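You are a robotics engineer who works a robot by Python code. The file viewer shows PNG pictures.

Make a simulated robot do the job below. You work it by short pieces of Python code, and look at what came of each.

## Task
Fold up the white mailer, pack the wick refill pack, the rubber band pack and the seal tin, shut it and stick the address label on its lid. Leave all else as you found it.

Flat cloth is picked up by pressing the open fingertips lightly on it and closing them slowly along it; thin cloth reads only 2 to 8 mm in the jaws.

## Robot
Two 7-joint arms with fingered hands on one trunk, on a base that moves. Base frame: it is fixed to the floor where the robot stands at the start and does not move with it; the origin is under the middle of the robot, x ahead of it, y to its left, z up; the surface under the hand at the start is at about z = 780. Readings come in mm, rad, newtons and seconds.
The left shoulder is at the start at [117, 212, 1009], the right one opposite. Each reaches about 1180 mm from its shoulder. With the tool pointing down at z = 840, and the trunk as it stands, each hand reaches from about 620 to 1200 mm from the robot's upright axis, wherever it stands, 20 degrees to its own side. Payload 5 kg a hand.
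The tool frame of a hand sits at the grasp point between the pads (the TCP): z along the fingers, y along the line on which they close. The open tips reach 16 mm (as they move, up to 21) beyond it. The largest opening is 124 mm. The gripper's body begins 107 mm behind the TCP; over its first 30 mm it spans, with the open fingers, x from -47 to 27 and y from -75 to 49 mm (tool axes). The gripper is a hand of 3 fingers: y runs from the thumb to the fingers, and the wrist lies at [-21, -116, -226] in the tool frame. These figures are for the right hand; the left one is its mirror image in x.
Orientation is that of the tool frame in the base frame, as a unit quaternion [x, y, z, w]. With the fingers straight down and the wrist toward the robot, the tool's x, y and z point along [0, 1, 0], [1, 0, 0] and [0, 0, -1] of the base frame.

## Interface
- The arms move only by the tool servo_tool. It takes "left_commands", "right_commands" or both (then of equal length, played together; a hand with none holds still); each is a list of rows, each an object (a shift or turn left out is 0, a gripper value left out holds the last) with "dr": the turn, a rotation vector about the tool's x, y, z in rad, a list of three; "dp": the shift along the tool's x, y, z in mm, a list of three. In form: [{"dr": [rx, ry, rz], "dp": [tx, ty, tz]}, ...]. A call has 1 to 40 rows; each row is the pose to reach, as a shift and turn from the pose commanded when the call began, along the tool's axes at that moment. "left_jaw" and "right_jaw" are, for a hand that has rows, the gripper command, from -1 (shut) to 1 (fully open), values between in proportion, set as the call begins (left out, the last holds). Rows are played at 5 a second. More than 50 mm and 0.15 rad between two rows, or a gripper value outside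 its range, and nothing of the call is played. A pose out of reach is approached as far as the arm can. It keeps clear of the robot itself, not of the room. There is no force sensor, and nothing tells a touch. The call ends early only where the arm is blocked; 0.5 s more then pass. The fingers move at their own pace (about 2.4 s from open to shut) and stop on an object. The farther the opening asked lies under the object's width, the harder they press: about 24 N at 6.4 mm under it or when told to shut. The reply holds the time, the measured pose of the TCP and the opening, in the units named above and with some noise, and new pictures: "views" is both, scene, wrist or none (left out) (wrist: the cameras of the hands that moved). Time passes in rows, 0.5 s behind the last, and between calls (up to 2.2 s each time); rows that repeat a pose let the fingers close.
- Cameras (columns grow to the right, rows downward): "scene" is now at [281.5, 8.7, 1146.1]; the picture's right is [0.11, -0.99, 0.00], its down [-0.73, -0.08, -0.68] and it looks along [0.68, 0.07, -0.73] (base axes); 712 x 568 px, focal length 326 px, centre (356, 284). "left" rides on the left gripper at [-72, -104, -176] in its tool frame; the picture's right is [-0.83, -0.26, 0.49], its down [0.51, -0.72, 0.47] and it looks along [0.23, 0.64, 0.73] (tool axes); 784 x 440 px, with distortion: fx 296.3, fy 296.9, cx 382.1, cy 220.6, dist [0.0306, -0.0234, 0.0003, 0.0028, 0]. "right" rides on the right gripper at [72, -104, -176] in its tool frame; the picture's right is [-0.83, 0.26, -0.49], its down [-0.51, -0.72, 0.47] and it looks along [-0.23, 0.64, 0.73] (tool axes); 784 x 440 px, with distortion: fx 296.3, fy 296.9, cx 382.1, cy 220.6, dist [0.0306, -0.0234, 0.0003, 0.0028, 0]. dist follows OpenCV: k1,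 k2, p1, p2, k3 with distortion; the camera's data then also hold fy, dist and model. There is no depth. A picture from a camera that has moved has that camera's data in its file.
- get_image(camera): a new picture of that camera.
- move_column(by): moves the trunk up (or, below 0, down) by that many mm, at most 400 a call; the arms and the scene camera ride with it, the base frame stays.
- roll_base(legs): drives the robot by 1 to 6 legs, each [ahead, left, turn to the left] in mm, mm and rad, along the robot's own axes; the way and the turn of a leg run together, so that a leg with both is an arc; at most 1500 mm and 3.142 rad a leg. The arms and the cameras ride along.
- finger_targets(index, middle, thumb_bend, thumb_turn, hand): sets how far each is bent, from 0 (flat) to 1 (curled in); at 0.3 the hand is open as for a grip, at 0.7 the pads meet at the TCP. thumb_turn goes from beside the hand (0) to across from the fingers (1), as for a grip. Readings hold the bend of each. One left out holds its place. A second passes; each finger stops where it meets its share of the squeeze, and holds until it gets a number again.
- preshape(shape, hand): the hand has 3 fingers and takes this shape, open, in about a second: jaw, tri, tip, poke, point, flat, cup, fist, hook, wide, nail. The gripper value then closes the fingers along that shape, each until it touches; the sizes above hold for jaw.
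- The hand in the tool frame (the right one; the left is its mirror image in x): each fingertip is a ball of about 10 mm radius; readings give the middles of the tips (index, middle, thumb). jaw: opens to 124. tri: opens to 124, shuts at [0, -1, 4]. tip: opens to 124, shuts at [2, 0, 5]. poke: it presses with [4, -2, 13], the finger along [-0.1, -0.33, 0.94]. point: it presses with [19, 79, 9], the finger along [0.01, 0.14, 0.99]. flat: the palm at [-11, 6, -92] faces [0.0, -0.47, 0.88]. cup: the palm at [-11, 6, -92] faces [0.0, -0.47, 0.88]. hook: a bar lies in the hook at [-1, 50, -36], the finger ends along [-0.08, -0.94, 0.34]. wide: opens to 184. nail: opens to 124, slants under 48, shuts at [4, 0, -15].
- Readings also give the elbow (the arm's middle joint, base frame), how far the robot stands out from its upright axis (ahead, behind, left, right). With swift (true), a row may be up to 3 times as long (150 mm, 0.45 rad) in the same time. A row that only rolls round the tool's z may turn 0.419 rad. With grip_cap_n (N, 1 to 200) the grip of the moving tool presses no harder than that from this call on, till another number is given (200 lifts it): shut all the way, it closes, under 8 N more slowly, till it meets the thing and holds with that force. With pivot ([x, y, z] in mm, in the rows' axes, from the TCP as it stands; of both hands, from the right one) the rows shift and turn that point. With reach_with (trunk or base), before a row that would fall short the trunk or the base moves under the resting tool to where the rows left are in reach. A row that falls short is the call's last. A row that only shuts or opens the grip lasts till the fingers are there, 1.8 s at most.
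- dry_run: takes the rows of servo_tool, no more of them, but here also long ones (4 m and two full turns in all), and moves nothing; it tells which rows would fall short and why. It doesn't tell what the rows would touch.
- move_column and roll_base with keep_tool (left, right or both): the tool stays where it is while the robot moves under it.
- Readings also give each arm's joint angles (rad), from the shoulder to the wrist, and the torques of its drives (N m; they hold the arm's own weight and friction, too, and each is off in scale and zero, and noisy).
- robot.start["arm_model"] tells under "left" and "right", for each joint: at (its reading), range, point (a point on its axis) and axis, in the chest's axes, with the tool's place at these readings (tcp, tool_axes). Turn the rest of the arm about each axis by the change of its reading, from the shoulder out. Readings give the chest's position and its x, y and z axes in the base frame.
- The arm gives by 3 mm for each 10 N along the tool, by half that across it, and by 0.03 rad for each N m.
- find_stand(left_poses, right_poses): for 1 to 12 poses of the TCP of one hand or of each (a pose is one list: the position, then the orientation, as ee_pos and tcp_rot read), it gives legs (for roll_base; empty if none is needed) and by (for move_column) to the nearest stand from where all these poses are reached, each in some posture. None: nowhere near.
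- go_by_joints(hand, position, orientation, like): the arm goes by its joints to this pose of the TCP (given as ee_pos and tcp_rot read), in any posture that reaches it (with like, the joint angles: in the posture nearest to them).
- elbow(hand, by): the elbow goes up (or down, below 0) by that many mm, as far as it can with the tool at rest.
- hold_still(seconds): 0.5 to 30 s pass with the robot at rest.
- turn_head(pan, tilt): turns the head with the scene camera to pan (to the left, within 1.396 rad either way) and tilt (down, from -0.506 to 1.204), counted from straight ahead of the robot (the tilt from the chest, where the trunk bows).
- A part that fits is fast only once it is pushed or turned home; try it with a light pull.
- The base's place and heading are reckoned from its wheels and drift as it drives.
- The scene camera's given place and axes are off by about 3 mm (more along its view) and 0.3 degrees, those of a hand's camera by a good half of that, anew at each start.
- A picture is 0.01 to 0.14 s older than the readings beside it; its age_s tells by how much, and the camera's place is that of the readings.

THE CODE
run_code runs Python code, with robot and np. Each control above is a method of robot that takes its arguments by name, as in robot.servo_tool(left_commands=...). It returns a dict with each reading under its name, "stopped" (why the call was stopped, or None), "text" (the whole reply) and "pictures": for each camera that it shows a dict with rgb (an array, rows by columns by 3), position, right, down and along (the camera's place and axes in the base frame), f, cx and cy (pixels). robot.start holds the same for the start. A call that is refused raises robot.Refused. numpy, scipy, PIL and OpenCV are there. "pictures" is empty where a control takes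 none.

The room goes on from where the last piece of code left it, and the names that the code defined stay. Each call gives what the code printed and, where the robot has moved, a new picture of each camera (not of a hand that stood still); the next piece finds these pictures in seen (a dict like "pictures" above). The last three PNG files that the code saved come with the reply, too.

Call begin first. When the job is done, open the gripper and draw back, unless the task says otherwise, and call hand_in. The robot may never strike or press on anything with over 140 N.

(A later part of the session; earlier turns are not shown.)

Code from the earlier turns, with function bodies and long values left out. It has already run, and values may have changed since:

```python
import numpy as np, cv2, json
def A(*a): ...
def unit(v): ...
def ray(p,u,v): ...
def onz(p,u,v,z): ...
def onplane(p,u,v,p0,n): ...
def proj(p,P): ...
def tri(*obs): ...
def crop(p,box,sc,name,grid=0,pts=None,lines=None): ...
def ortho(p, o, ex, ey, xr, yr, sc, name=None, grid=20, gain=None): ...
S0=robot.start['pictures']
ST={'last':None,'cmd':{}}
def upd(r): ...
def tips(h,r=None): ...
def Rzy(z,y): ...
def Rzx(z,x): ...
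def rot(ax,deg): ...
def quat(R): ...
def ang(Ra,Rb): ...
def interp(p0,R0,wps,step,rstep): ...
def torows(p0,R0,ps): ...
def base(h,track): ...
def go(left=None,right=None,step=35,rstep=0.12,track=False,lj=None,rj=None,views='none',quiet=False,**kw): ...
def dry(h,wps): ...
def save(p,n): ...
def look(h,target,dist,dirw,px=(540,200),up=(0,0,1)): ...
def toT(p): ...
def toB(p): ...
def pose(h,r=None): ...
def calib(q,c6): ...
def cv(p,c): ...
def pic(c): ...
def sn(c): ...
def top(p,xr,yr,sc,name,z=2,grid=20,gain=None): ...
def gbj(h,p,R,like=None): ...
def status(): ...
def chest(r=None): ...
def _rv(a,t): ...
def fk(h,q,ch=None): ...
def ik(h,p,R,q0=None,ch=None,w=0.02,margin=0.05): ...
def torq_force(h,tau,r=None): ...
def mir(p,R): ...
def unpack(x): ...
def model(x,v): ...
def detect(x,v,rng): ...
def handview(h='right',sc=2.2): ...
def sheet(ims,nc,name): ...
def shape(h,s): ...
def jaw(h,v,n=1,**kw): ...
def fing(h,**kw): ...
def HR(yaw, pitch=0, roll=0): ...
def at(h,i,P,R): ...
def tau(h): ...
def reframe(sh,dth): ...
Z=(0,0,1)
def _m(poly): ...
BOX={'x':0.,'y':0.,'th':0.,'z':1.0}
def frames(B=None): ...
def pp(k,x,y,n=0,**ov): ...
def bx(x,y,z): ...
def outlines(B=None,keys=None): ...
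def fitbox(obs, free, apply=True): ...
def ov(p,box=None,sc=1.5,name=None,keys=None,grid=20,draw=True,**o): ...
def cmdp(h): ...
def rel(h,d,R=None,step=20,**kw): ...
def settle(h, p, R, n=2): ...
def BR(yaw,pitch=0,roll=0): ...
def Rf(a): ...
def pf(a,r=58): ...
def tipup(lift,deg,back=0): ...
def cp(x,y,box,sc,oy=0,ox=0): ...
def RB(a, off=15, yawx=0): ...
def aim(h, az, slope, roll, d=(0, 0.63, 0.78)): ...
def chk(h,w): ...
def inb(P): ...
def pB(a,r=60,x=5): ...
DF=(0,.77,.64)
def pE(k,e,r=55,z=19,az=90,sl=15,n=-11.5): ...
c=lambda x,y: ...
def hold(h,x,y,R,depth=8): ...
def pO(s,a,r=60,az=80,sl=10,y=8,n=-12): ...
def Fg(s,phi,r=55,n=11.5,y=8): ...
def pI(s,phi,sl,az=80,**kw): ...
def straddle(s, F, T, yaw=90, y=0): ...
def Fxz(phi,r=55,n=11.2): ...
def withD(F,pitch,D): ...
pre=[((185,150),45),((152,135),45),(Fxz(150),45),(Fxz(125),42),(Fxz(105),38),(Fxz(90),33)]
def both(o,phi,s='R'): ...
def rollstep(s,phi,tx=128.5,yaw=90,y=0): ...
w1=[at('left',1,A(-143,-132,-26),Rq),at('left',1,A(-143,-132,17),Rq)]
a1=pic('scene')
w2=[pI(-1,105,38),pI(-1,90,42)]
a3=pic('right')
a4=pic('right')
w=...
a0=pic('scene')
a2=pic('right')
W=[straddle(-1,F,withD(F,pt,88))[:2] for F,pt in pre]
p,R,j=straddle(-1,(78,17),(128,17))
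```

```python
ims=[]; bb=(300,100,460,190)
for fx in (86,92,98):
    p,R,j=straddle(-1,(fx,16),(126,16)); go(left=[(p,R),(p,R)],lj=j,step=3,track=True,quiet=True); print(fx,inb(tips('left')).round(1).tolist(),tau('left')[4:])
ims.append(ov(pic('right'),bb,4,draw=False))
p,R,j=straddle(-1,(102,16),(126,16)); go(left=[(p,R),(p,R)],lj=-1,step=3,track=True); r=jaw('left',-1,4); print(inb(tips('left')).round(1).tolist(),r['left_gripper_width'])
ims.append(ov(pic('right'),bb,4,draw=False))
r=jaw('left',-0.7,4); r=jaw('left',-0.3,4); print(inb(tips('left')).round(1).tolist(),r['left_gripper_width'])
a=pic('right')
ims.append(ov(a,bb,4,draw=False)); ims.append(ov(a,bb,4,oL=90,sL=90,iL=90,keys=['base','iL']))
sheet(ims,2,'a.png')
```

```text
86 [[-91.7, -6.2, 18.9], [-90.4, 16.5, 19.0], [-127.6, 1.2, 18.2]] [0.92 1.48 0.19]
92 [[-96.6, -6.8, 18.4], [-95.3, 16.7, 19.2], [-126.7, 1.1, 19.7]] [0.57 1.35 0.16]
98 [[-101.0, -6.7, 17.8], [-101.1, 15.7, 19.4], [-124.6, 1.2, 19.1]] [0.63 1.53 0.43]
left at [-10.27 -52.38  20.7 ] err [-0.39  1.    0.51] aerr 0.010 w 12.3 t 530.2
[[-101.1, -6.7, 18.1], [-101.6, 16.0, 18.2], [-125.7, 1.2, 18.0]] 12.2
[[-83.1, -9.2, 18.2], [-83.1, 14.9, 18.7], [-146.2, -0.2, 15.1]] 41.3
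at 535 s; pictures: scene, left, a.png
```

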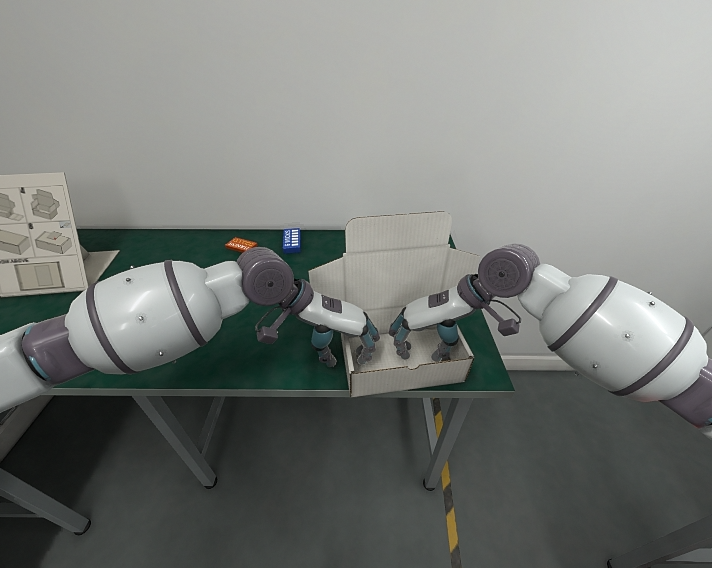

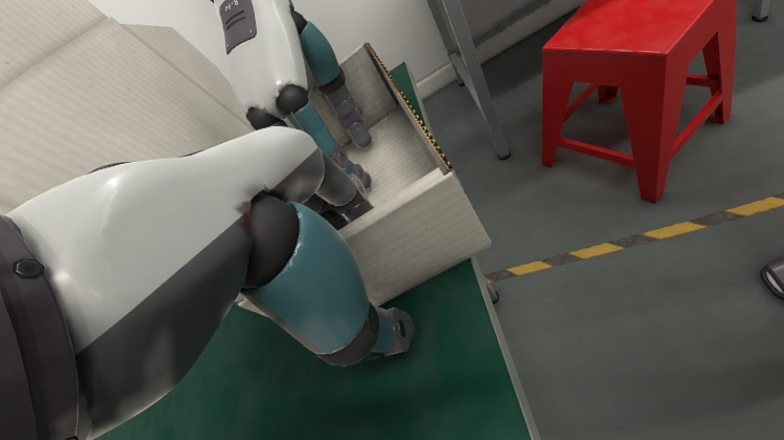

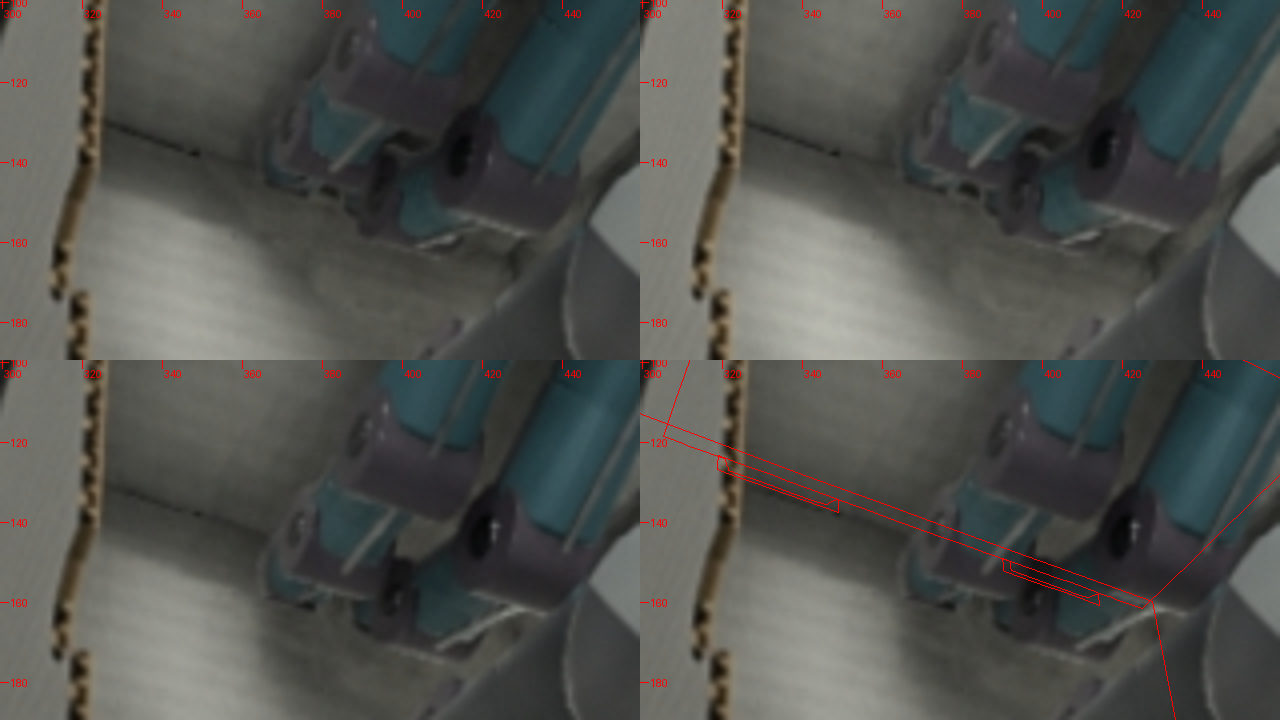

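```python
BOX.update(oL=90,sL=90,iL=90,eFL=90,eBL=90,B=88,F=88)
rel('right',(0,0,14),step=5); rel('right',(0,0,90),step=20)
go(right=[(bx(113,-8,115),BR(88))],step=20)
go(right=[(bx(113,-8,45),BR(88))],left=[(bx(-113,-8,45),BR(-88))],step=12)
settle('right',bx(113,-8,45),BR(88)); settle('left',bx(-113,-8,45),BR(-88))
r=upd(robot.servo_tool(left_commands=[{}]*7,right_commands=[{}]*7,left_jaw=-1,right_jaw=-1,grip_cap_n=10)); print(r['left_gripper_width'],r['right_gripper_width'])
B0=dict(BOX); wl=[];wr=[]
for t in np.linspace(0,1,16)[1:]:
    BOX.update(x=B0['x']+(10-B0['x'])*t,y=B0['y']+(20-B0['y'])*t,th=B0['th']*(1-t))
    wl.append((bx(-113,-8,45.5),BR(-88))); wr.append((bx(113,-8,45.5),BR(88)))
go(left=wl,right=wr,track=True,step=15)
r=upd(robot.servo_tool(left_commands=[{}]*5,right_commands=[{}]*5,left_jaw=-0.4,right_jaw=-0.4,grip_cap_n=200))
go(left=[(bx(-113,-15,130),BR(-88)),(bx(-135,-30,170),BR(-70))],right=[(bx(113,-15,130),BR(88)),(bx(135,-30,170),BR(70))],step=20)
a0=pic('left');a1=pic('scene');a2=pic('right')
sheet([ov(a0,(300,100,620,400),2.2),ov(a2,(160,100,480,400),2.2),ov(a0,(300,100,620,400),2.2,draw=False),ov(a2,(160,100,480,400),2.2,draw=False)],2,'a.png')
```

```text
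right at [147.6 -37.   20.4] err [-1.1  -0.64 -1.6 ] aerr 0.004 w 43.0 t 535.9
right at [146.78 -37.11 111.2 ] err [-1.92 -0.75 -0.8 ] aerr 0.004 w 42.7 t 537.4
right at [215.4  -24.14 112.8 ] err [-0.46  1.59 -2.2 ] aerr 0.004 w 42.7 t 538.7
left at [ -7.22 -63.11  46.9 ] err [ 0.14 -2.03  1.9 ] aerr 0.005 w 41.3 t 541.1
right at [217.02 -27.69  47.2 ] err [ 1.16 -1.97  2.2 ] aerr 0.006 w 42.7 t 541.1
6.5 4.5
left at [-105.25   11.86   44.8 ] err [-2.25 -0.14 -0.7 ] aerr 0.012 w 6.6 t 550.1
right at [123.73  10.99  46.4 ] err [ 0.73 -1.01  0.9 ] aerr 0.010 w 3.7 t 550.1
left at [-123.37  -10.87  170.7 ] err [ 1.63 -0.87  0.7 ] aerr 0.006 w 37.5 t 558.2
right at [142.87  -8.66 170.7 ] err [-2.13  1.34  0.7 ] aerr 0.005 w 33.0 t 558.2
at 558 s; pictures: scene, right, left, a.png
```

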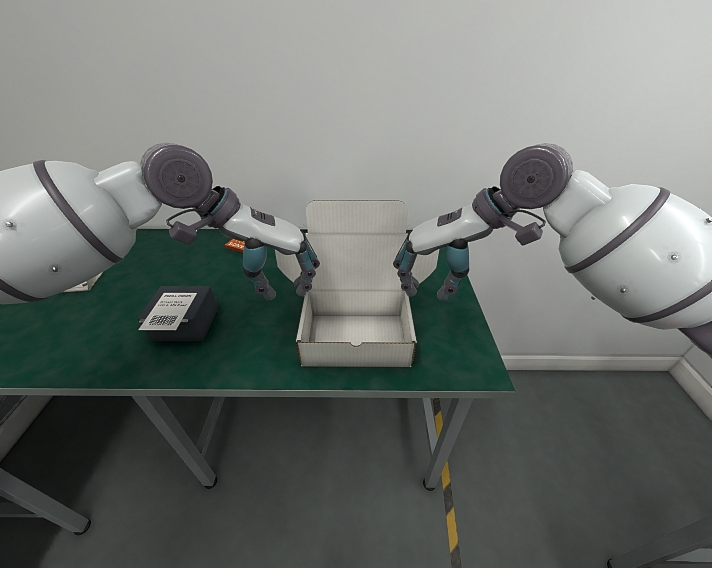

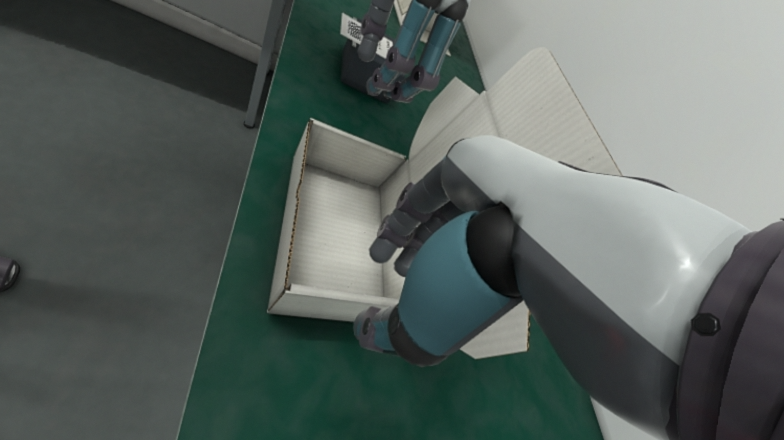

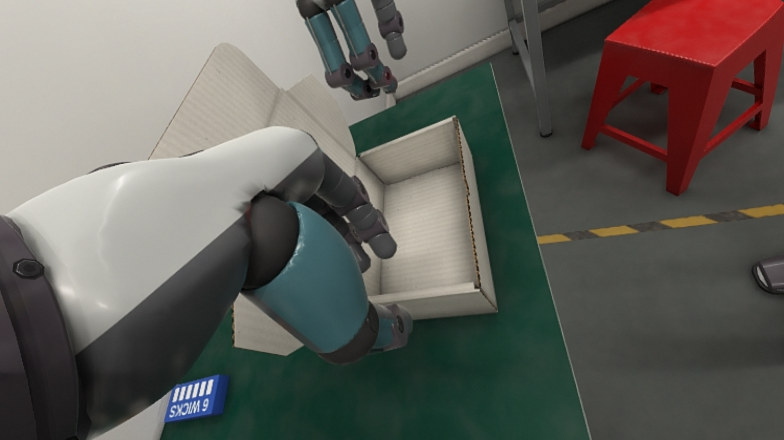

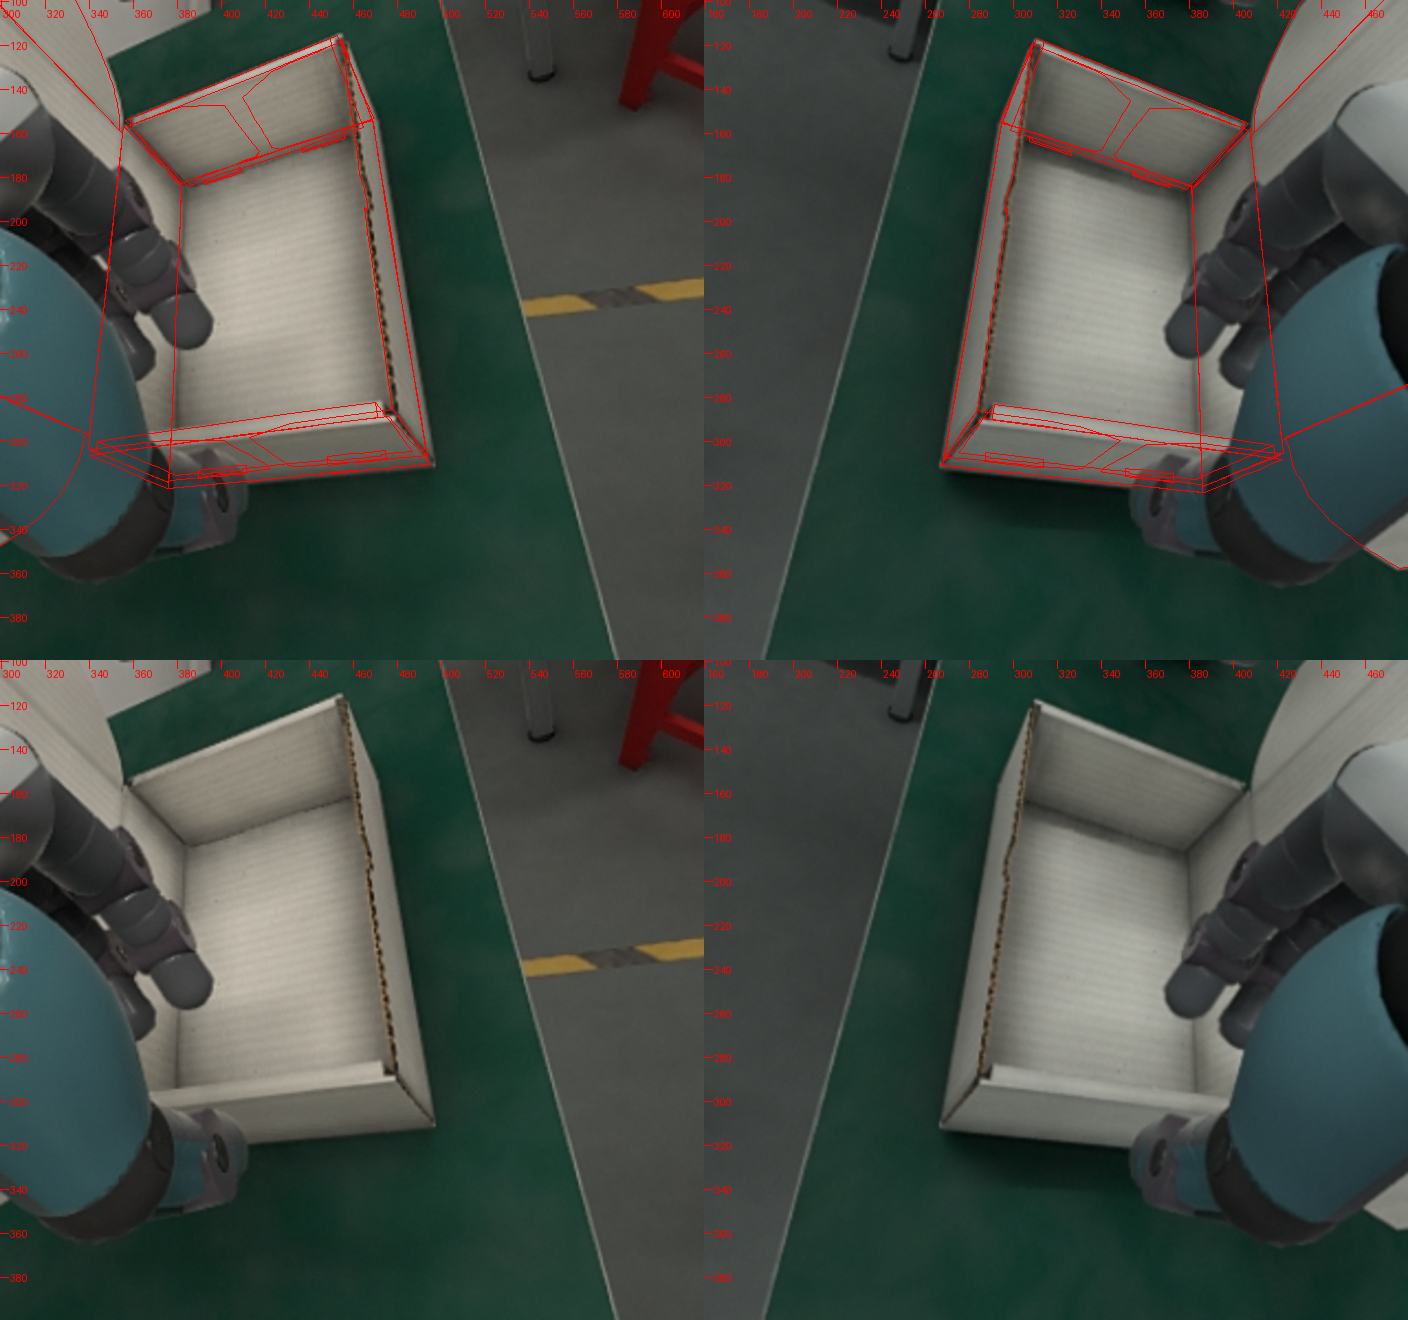

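```python
go(left=[(A(-270,-10,190),HR(-40,5)),(A(-430,270,160),HR(-10,5))],right=[(A(300,-40,220),HR(60,5))],lj=1,step=35)
upd(robot.hold_still(seconds=0.6)); I1=pic('left')
go(left=[(A(-290,330,130),HR(5,10))],step=30)
upd(robot.hold_still(seconds=0.6)); I2=pic('left'); I3=pic('scene')
sheet([ov(I1,(300,0,784,300),2.2,draw=False),ov(I2,(300,0,784,300),2.2,draw=False)],1,'a.png')
status()
```

```text
left at [-432.37  268.99  161.  ] err [-2.37 -1.01  1.  ] aerr 0.006 w 123.7 t 561.7
right at [300.57 -38.39 221.7 ] err [0.57 1.61 1.7 ] aerr 0.005 w 32.9 t 561.7
left at [-290.5   331.49  129.  ] err [-0.5   1.49 -1.  ] aerr 0.003 w 123.7 t 564.1
left [-290.13  331.63  128.9 ] jaw [0.3, 0.3, 0.3, 0.97] q [1.808, 0.641, -1.21, 1.154, 0.803, -0.953, 0.682] elbow [-462.19 -235.51  312.6 ]
  tips [[-287.2, 402.3, 137.6], [-311.9, 400.7, 136.3], [-284.1, 261.4, 114.3]]
right [300.32 -38.59 222.5 ] jaw [0.58, 0.58, 0.59, 1.0] q [1.353, 1.14, -0.592, 1.953, 1.681, -1.255, -0.408] elbow [ 647.64 -443.2   287.2 ]
  tips [[271.7, -32.2, 218.6], [282.0, -11.2, 220.1], [324.5, -53.2, 215.7]]
at 565 s; pictures: scene, right, left, a.png
```

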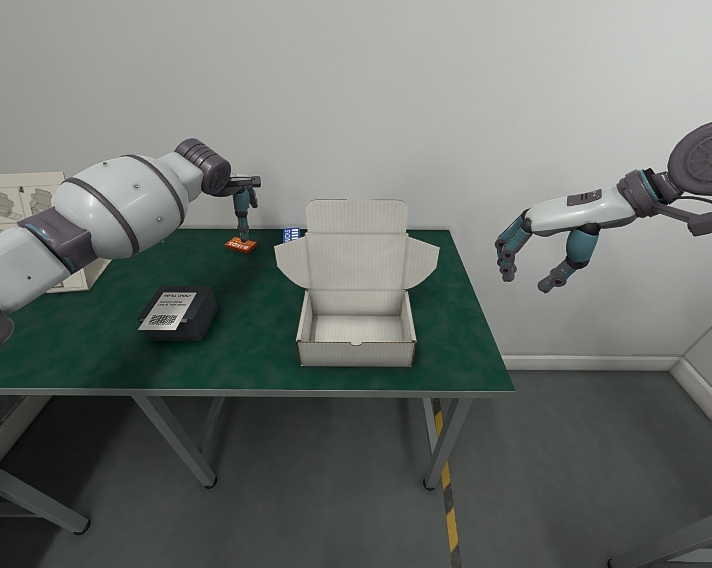

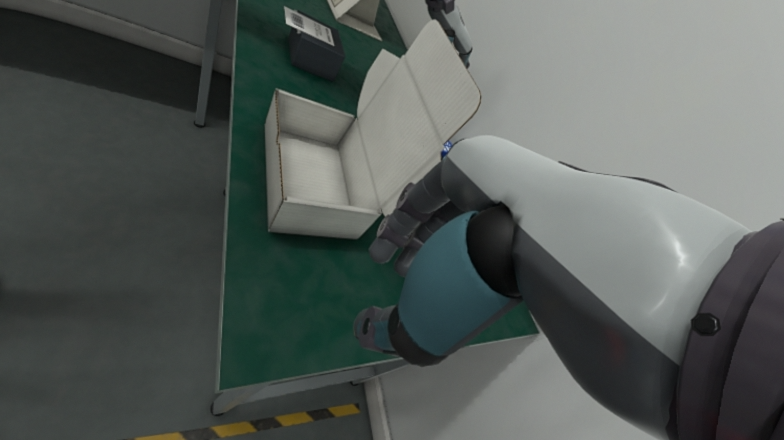

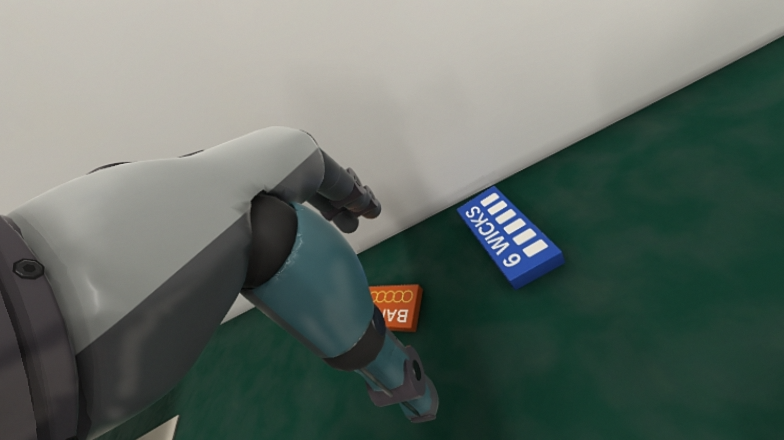

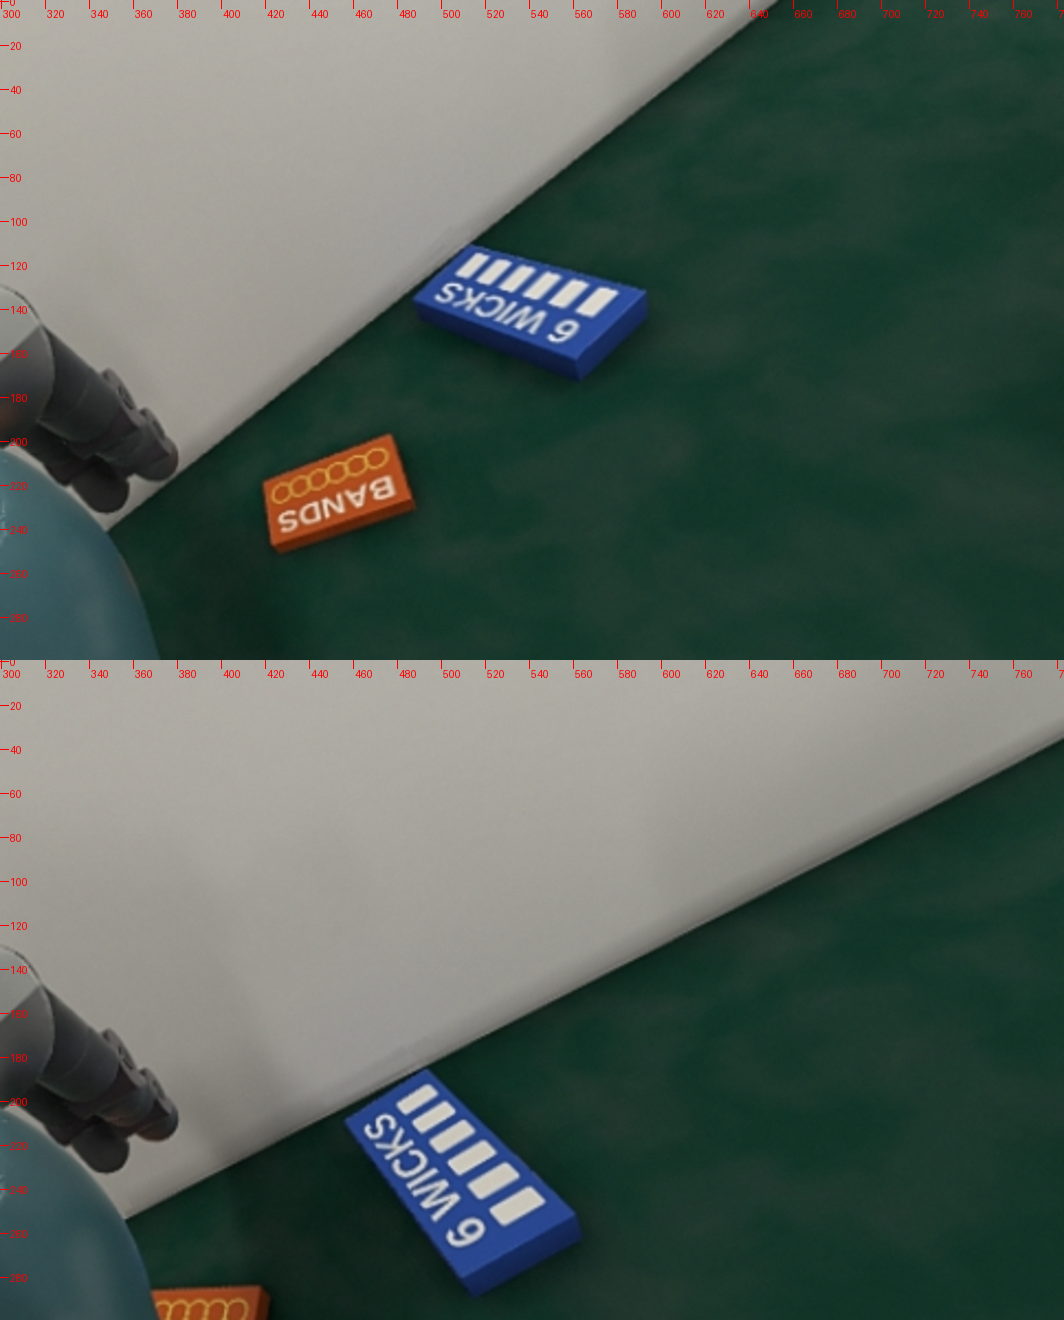

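```python
c1=lambda x,y:cp(x,y,(300,0),2.2); c2=lambda x,y:cp(x,y,(300,0),2.2,660)
for n,u1,u2 in(('nl',(576,360),(467,1272)),('nr',(646,292),(576,1213)),('fr',(469,244),(427,1069)),('fl',(414,299),(344,1121)),('nl bottom',(579,380),(475,1296)),('nr bottom',(647,314),(581,1237))):
    print(n,tri((I1,*c1(*u1)),(I2,*c2(*u2))))
print('bands fr',tri((I1,*c1(392,434)),(I2,*c2(261,1287))))
for z in(12,14):
    print([onz(I1,*c1(*u),z) for u in((263,483),(392,434),(412,500),(271,543))])
print([onz(I1,*c1(*u),0) for u in((278,553),(415,510))])
print(onz(I2,*c2(600,983),0),onz(I2,*c2(200,1180),0))
sheet([top(I1,(-430,-130),(330,520),3,None,z=13,grid=20),top(I2,(-430,-130),(330,520),3,None,z=20,grid=20)],1,'a.png')
```

```text
nl (array([-211.88,  365.63,   10.25]), [0.5, 0.5])
nr (array([-163.1 ,  369.85,   15.08]), [1.0, 1.0])
fr (array([-180.88,  487.48,   15.31]), [1.6, 1.6])
fl (array([-232.84,  477.41,   17.08]), [0.9, 0.9])
nl bottom (array([-214.03,  362.07,   -2.85]), [1.4, 1.4])
nr bottom (array([-164.85,  367.66,    0.9 ]), [1.4, 1.4])
bands fr (array([-306.97,  403.06,    8.74]), [1.0, 1.0])
[array([-387.01,  434.74,   12.  ]), array([-307.74,  401.59,   12.  ]), array([-327.58,  355.35,   12.  ]), array([-405.41,  391.08,   12.  ])]
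[array([-386.98,  432.86,   14.  ]), array([-308.21,  399.93,   14.  ]), array([-327.93,  353.98,   14.  ]), array([-405.26,  389.48,   14.  ])]
[array([-406.32,  391.06,    0.  ]), array([-328.37,  356.99,   -0.  ])]
[-83.41 500.13   0.  ] [-334.61  504.97    0.  ]
at 565 s; pictures: a.png
```

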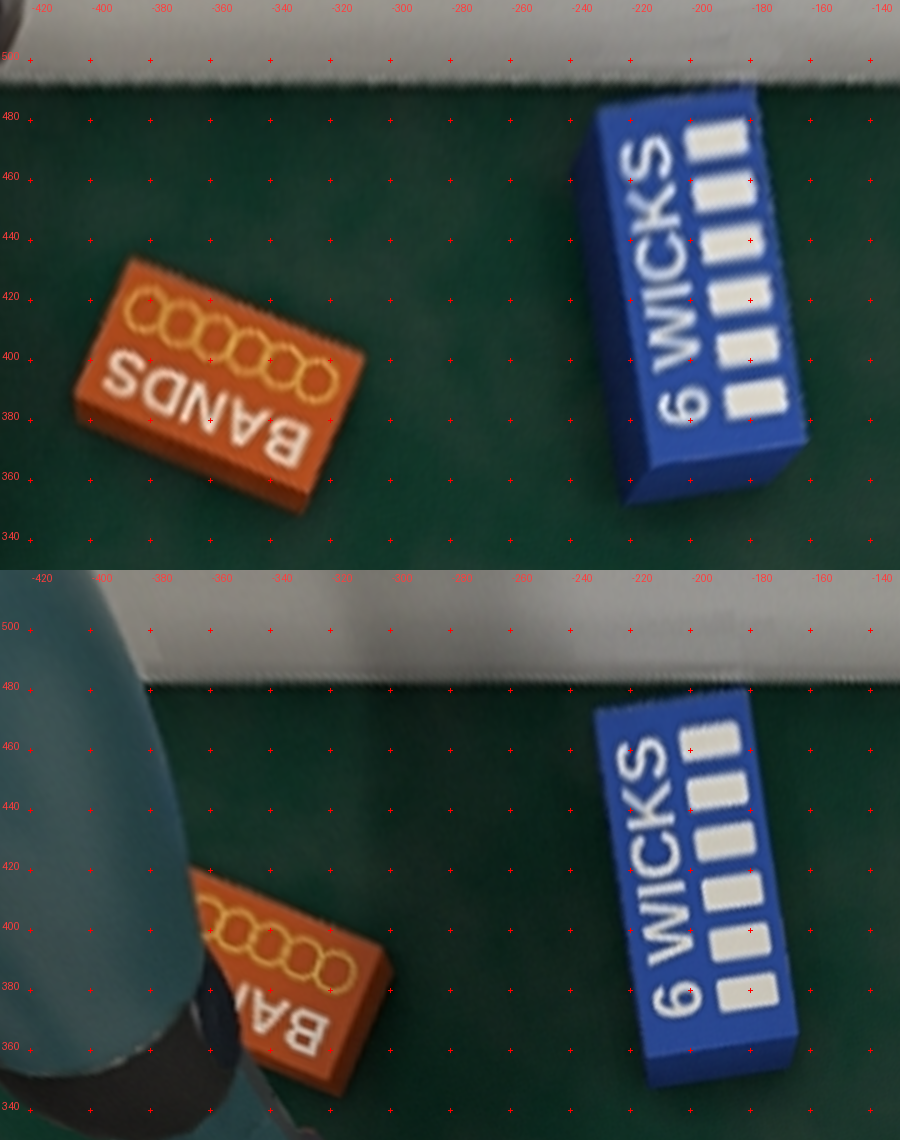

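```python
go(left=[(A(-320,70,200),HR(-60,0))],right=[(A(330,-80,260),HR(50,5))],lj=0.25,step=35)
r=upd(robot.roll_base(legs=[[200,0,0]])); ST['cmd'].clear(); print(r['stopped'],r['robot x, y, heading']); status()
Rw=HR(-80.7,-0.7); pw=A(-197.5,424,15)
w=[(A(-250,380,120),Rw),(pw+A(0,0,70),Rw),(pw,Rw)]
chk('left',w)
```

```text
left at [-318.58   68.99  201.8 ] err [ 1.42 -1.01  1.8 ] aerr 0.007 w 79.9 t 567.2
right at [329.52 -82.66 256.6 ] err [-0.48 -2.66 -3.4 ] aerr 0.006 w 32.9 t 567.2
None [102.8, -9.1, -0.376]
left [-318.49  266.17  201.7 ] jaw [0.45, 0.45, 0.43, 0.99] q [1.768, 1.052, -1.084, 1.602, 1.758, -1.22, -0.576] elbow [-601.95 -168.4   344.8 ]
  tips [[-273.7, 283.1, 196.3], [-285.2, 304.3, 196.8], [-361.3, 241.0, 198.1]]
right [330.9 117.5 256.2] jaw [0.58, 0.58, 0.59, 1.0] q [1.286, 1.319, -0.518, 2.087, 1.686, -1.159, -0.213] elbow [ 680.47 -303.74  339.8 ]
  tips [[303.9, 129.0, 252.5], [317.8, 147.8, 253.9], [352.0, 98.8, 249.2]]
[ 1.8   0.67 -1.12  1.07  1.8  -1.38 -1.11] e 0.0 0.0 elb [-475.  -45.  311.] wr [-365.  383.  347.] cam [-339.  292.  297.] tips [[-202.0, 380.0, 114.0], [-205.0, 404.0, 115.0], [-299.0, 372.0, 117.0]]
[ 1.81  0.51 -1.14  0.86  1.77 -1.35 -1.17] e 0.0 0.0 elb [-407.   -6.  305.] wr [-312.  427.  312.] cam [-286.  336.  262.] tips [[-150.0, 424.0, 79.0], [-153.0, 448.0, 80.0], [-247.0, 416.0, 82.0]]
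[ 1.75  0.47 -1.15  0.79  1.77 -1.29 -1.25] e 0.0 0.0 elb [-392.   -8.  276.] wr [-312.  427.  242.] cam [-286.  336.  192.] tips [[-150.0, 424.0, 9.0], [-153.0, 448.0, 10.0], [-247.0, 416.0, 12.0]]
every row is in reach
at 569 s; pictures: scene, right, left
```

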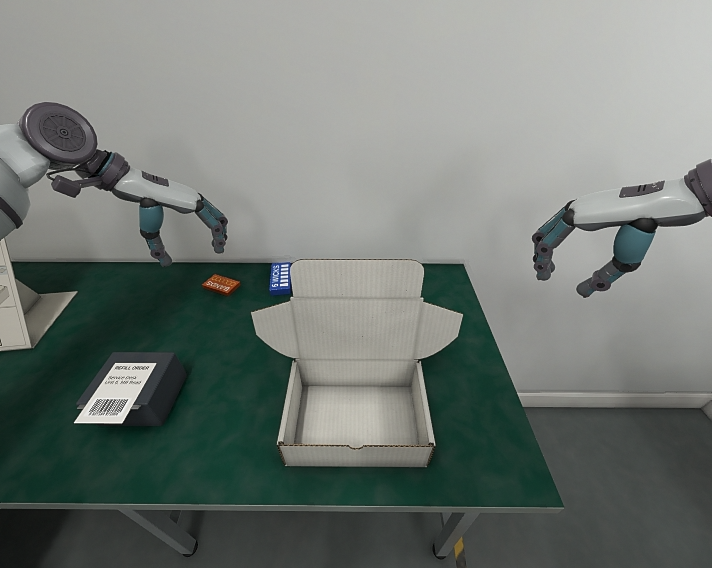

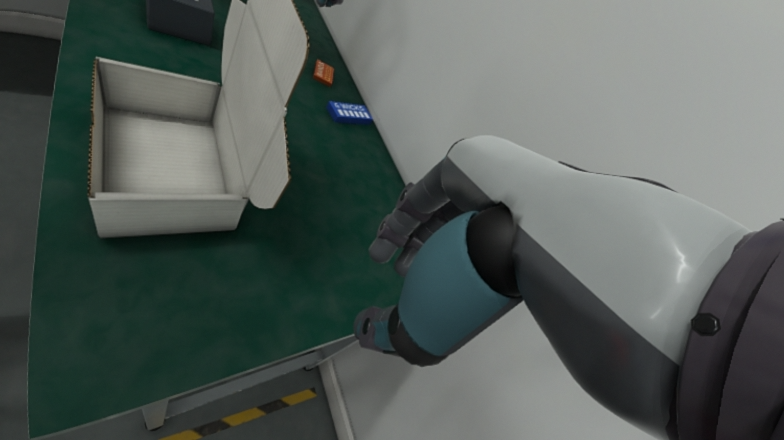

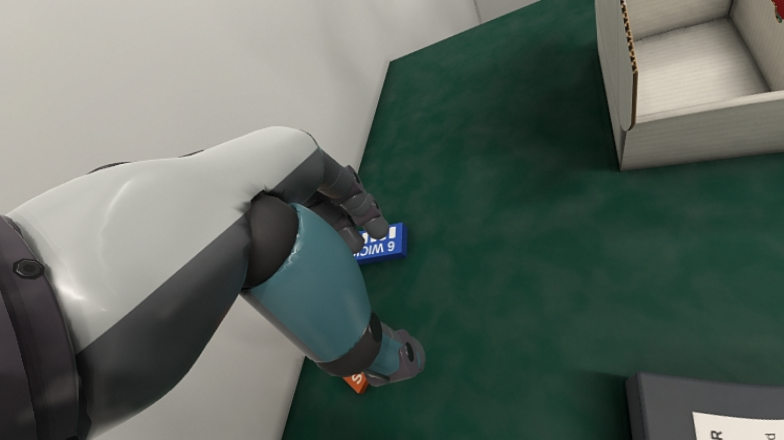

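```python
Rw=HR(-80.7,0.7); pw=A(-196.5,419,15)
go(left=[(A(-250,370,120),Rw),(pw+A(0,0,45),Rw)],step=25); settle('left',pw+A(0,0,45),Rw)
a0=pic('left')
def rect(c,yaw,L,Wd,z):
    R=rot(Z,yaw); return [A(c[0],c[1],z)+R@A(a*Wd/2,b*L/2,0) for a,b in((1,1),(1,-1),(-1,-1),(-1,1),(1,1))]
crop(a0,(280,130,520,400),3.5,'a.png',lines=[rect((-197.5,424),9.3,118,51,17)],grid=20)
print(tau('left'))
```

```text
left at [-195.48  421.73   57.1 ] err [ 1.02  2.73 -2.9 ] aerr 0.008 w 79.9 t 571.8
[53.46  4.26 13.97  6.6   1.14  0.28  0.29]
at 573 s; pictures: scene, left, a.png
```

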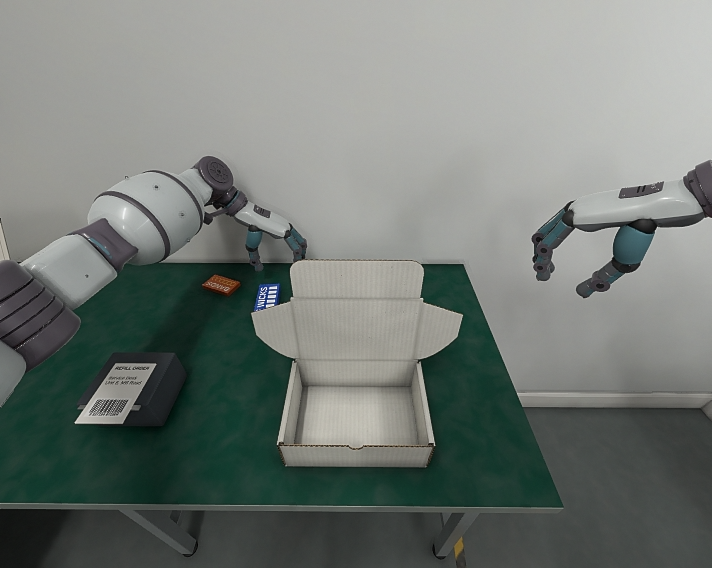

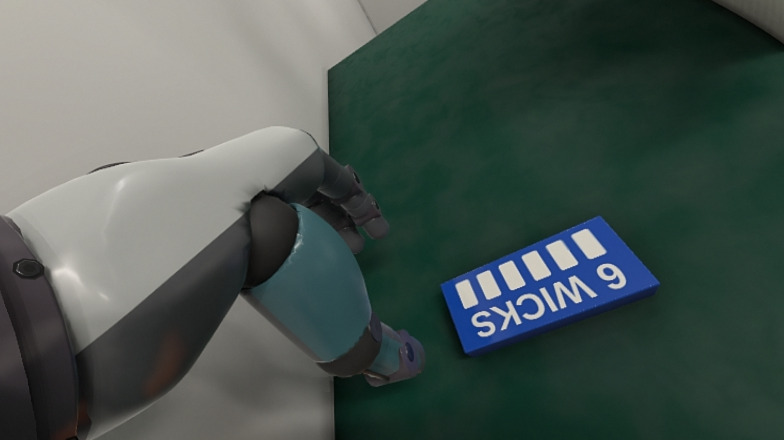

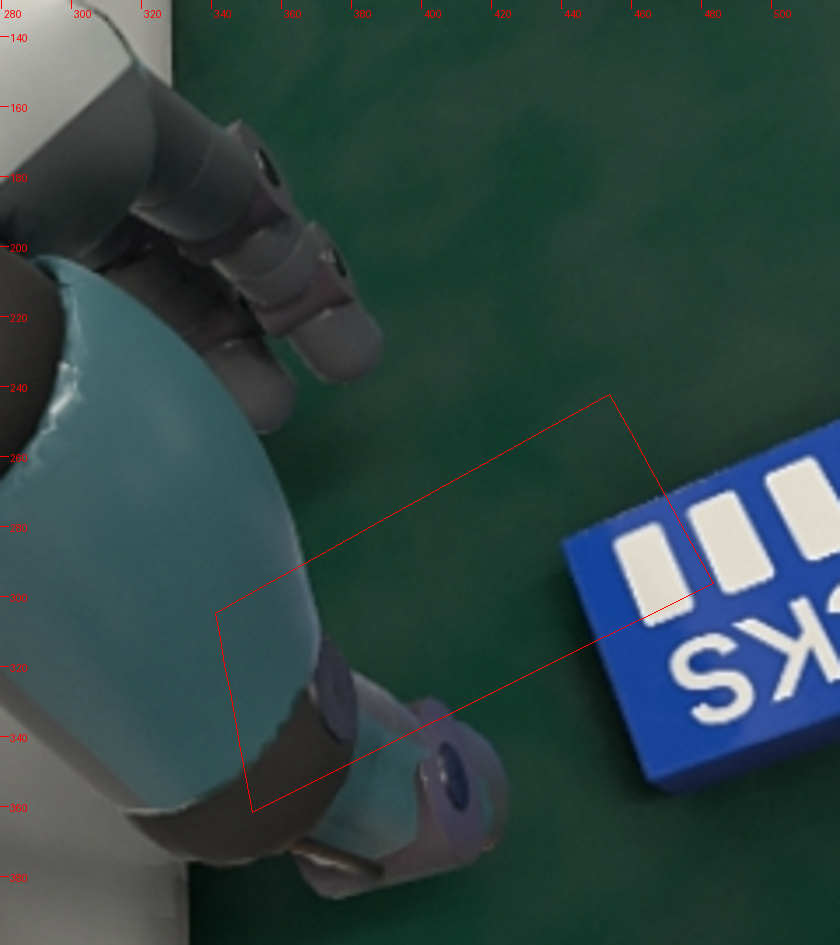

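```python
s0=cv(r['pictures']['scene'],'scene'); s1=pic('scene')
print([onz(a0,*u,17) for u in((440,285),(600,215),(661,284),(466,353))])
print(onz(a0,329,70,0),onz(a0,333,400,0))
sheet([top(s0,(-450,-100),(230,560),2,None,z=15,grid=50),top(s1,(-450,-100),(230,560),2,None,z=15,grid=50)],2,'a.png')
status(); print(ST['last']['text'])
```

```text
[array([-194.67,  390.55,   17.  ]), array([-183.53,  271.3 ,   17.  ]), array([-236.03,  266.73,   17.  ]), array([-246.46,  385.18,   17.  ])]
[316.77 504.62   0.  ] [-253.11  510.44    0.  ]
left [-197.53  420.92   60.5 ] jaw [0.45, 0.45, 0.43, 0.99] q [1.772, 0.511, -1.134, 0.86, 1.791, -1.321, -1.208] elbow [-410.2   -10.78  292.  ]
  tips [[-149.6, 420.2, 55.6], [-152.5, 444.2, 56.2], [-246.6, 413.2, 56.4]]
right [331.16 117.39 256.4 ] jaw [0.58, 0.58, 0.59, 1.0] q [1.283, 1.319, -0.52, 2.087, 1.684, -1.157, -0.215] elbow [ 679.03 -307.42  336.6 ]
  tips [[304.2, 128.9, 252.6], [318.1, 147.7, 254.1], [352.3, 98.7, 249.5]]
t: 573.1
left_ee_pos: [1037.4, -156.0, 843.5]
left_tcp_rot: [0.994, -0.111, -0.002, 0.006]
left_gripper_width: 79.9
left_shape: jaw
left_bend: [0.45, 0.45, 0.43, 0.99]
left_fingertips: [[-8.0, 47.2, 5.5], [16.1, 48.0, 4.9], [-0.1, -49.7, 3.5]]
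left_joint angles: [1.772, 0.511, -1.134, 0.86, 1.791, -1.321, -1.208]
left_joint torques: [53.46, 4.26, 13.97, 6.6, 1.14, 0.28, 0.29]
left_elbow: [713.8, 200.2, 1075.0]
right_ee_pos: [561.1, -536.5, 1039.4]
right_tcp_rot: [0.512, 0.858, 0.039, 0.023]
right_gripper_width: 32.9
right_shape: jaw
right_bend: [0.58, 0.58, 0.59, 1.0]
right_fingertips: [[8.6, 27.6, 6.3], [-14.7, 29.2, 5.0], [0.7, -28.7, 4.3]]
right_joint angles: [1.283, 1.319, -0.52, 2.087, 1.684, -1.157, -0.215]
right_joint torques: [18.99, 22.34, 16.58, 1.93, 0.95, 1.39, 0.38]
right_elbow: [38.3, -704.3, 1119.6]
left joints allow a turn about the tool's z of: [0.524, -3.665]
trunk travel left (down, up): [-392.0, 172.0]
robot x, y, heading: [102.9, -9.2, -0.376]
stands out: [982.0, 273.0, 504.0, 761.0]
chest position: [158.8, -31.1, 1208.6]
chest axes: [[0.8053, -0.3149, -0.5024], [0.3643, 0.9313, 0.0001], [0.4678, -0.1831, 0.8647]]
head pan, tilt: [0.0, 0.7]
at 573 s; pictures: a.png
```

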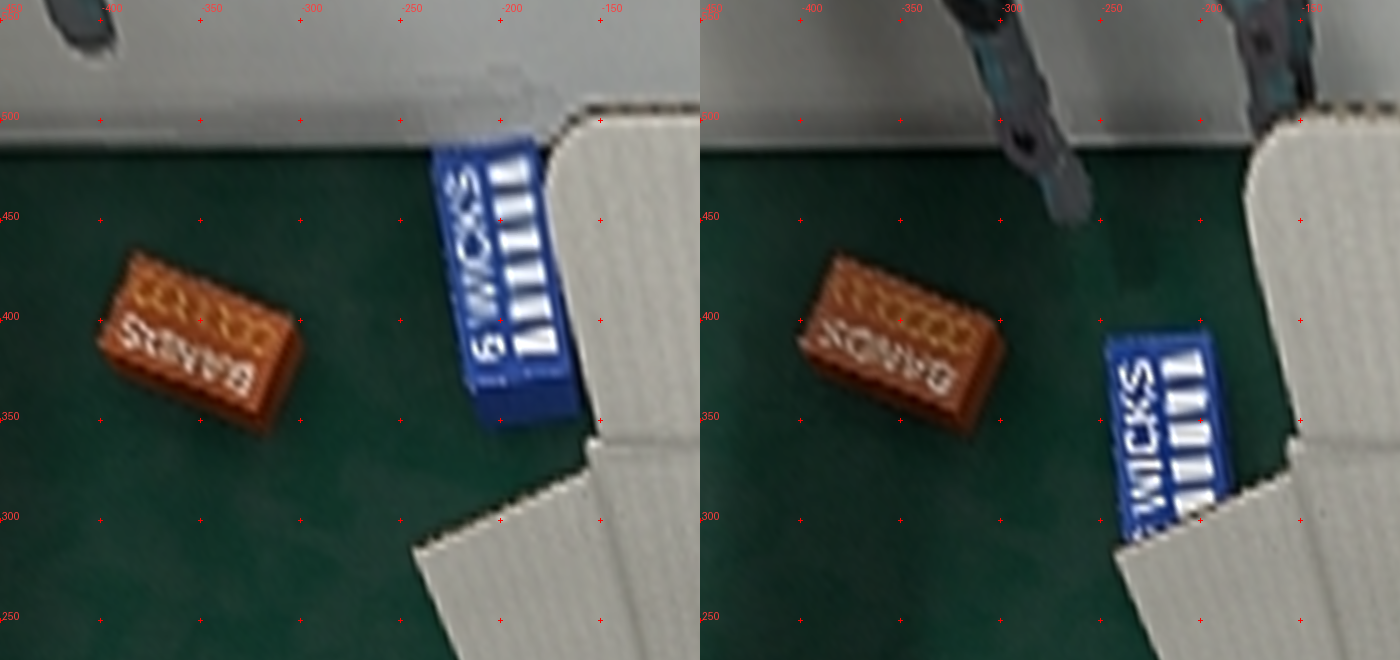

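```python
a0=pic('left')
sheet([top(a0,(-280,-140),(240,470),3.5,None,z=10,grid=0,gain=(0,90)),top(I2,(-280,-140),(350,580),3.5,None,z=15,grid=0,gain=(110,200)),top(I1,(-280,-140),(350,580),3.5,None,z=15,grid=0,gain=(110,200))],3,'a.png')
crop(cv(S0['right'],'right'),(300,70,420,170),8,'b.png')
```

```text
at 573 s; pictures: a.png, b.png
```

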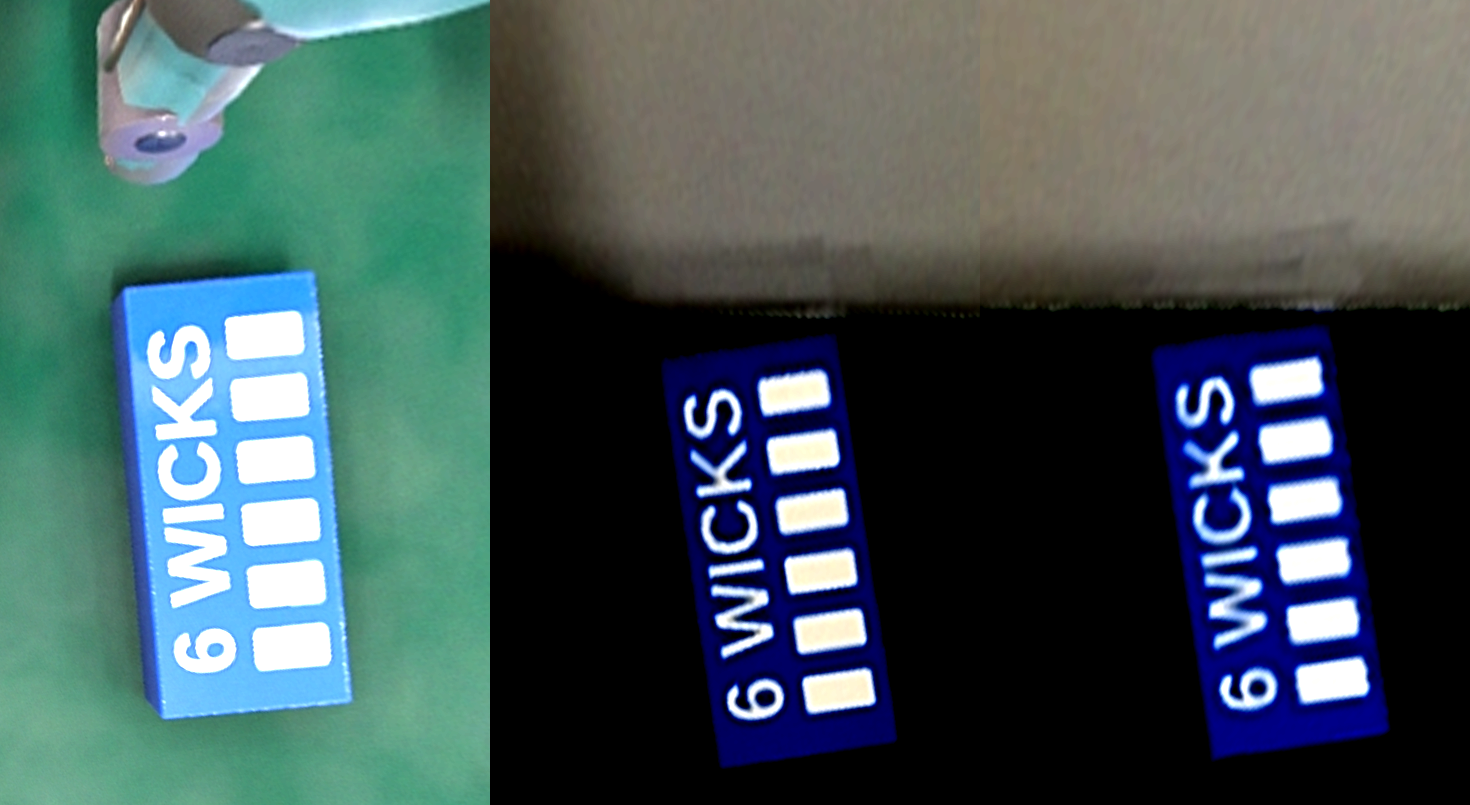

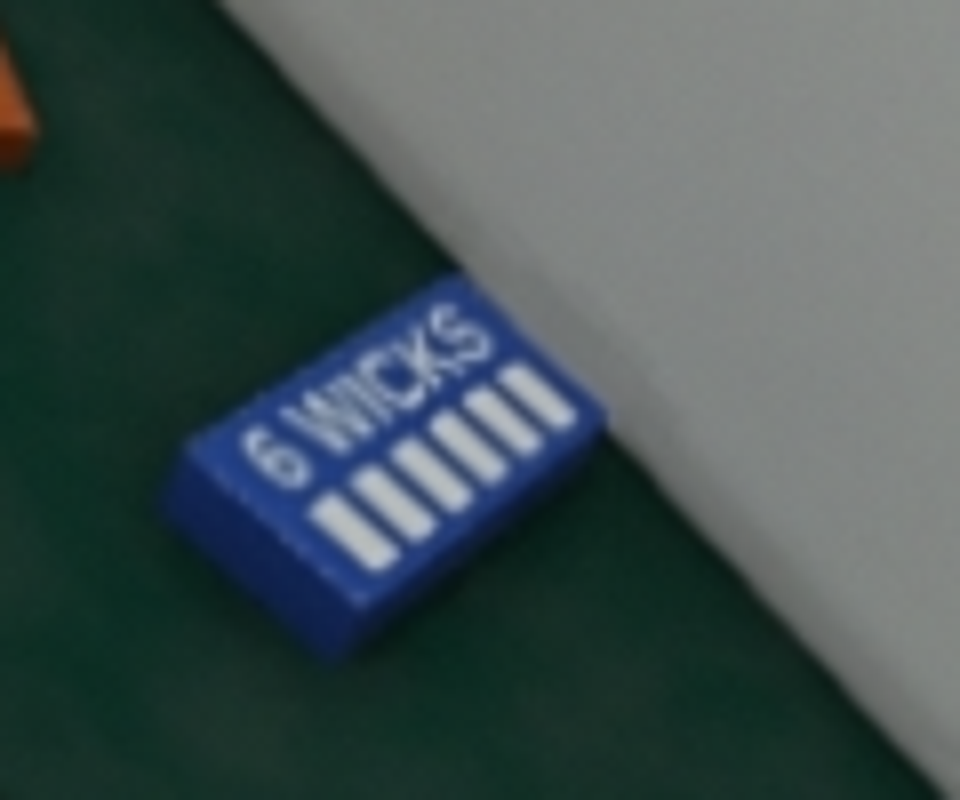

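```python
Rw=HR(-84.8,0.7); pw=A(-215,326.5,15)
go(left=[(pw+A(0,0,45),Rw)],step=20); settle('left',pw+A(0,0,45),Rw)
a0=pic('left')
go(left=[(pw+A(0,0,8),Rw)],step=10,track=True); t0=tau('left')
for dz in(4,2,0):
    go(left=[(pw+A(0,0,dz),Rw)],track=True,quiet=True); print(dz,tips('left')[:,2],(tau('left')-t0)[4:])
a1=pic('left')
sheet([crop(a0,(280,130,560,400),2.5,'/tmp/x.bmp',lines=[rect((-215,328.4),5.2,119,52,17)],grid=20),crop(a1,(280,130,560,400),2.5,'/tmp/x.bmp',lines=[rect((-215,328.4),5.2,119,52,17)],grid=20)],2,'a.png')
```

```text
left at [-214.99  324.28   59.4 ] err [ 0.01 -2.22 -0.6 ] aerr 0.009 w 79.9 t 574.6
left at [-216.13  326.62   21.9 ] err [-1.13  0.12 -1.1 ] aerr 0.005 w 79.9 t 576.7
4 [13.21 13.76 14.18] [ 0.06 -0.09 -0.04]
2 [11.21 11.76 12.18] [0.11 0.03 0.14]
0 [10.11 10.66 11.08] [ 0.15  0.1  -0.02]
at 579 s; pictures: scene, left, a.png
```

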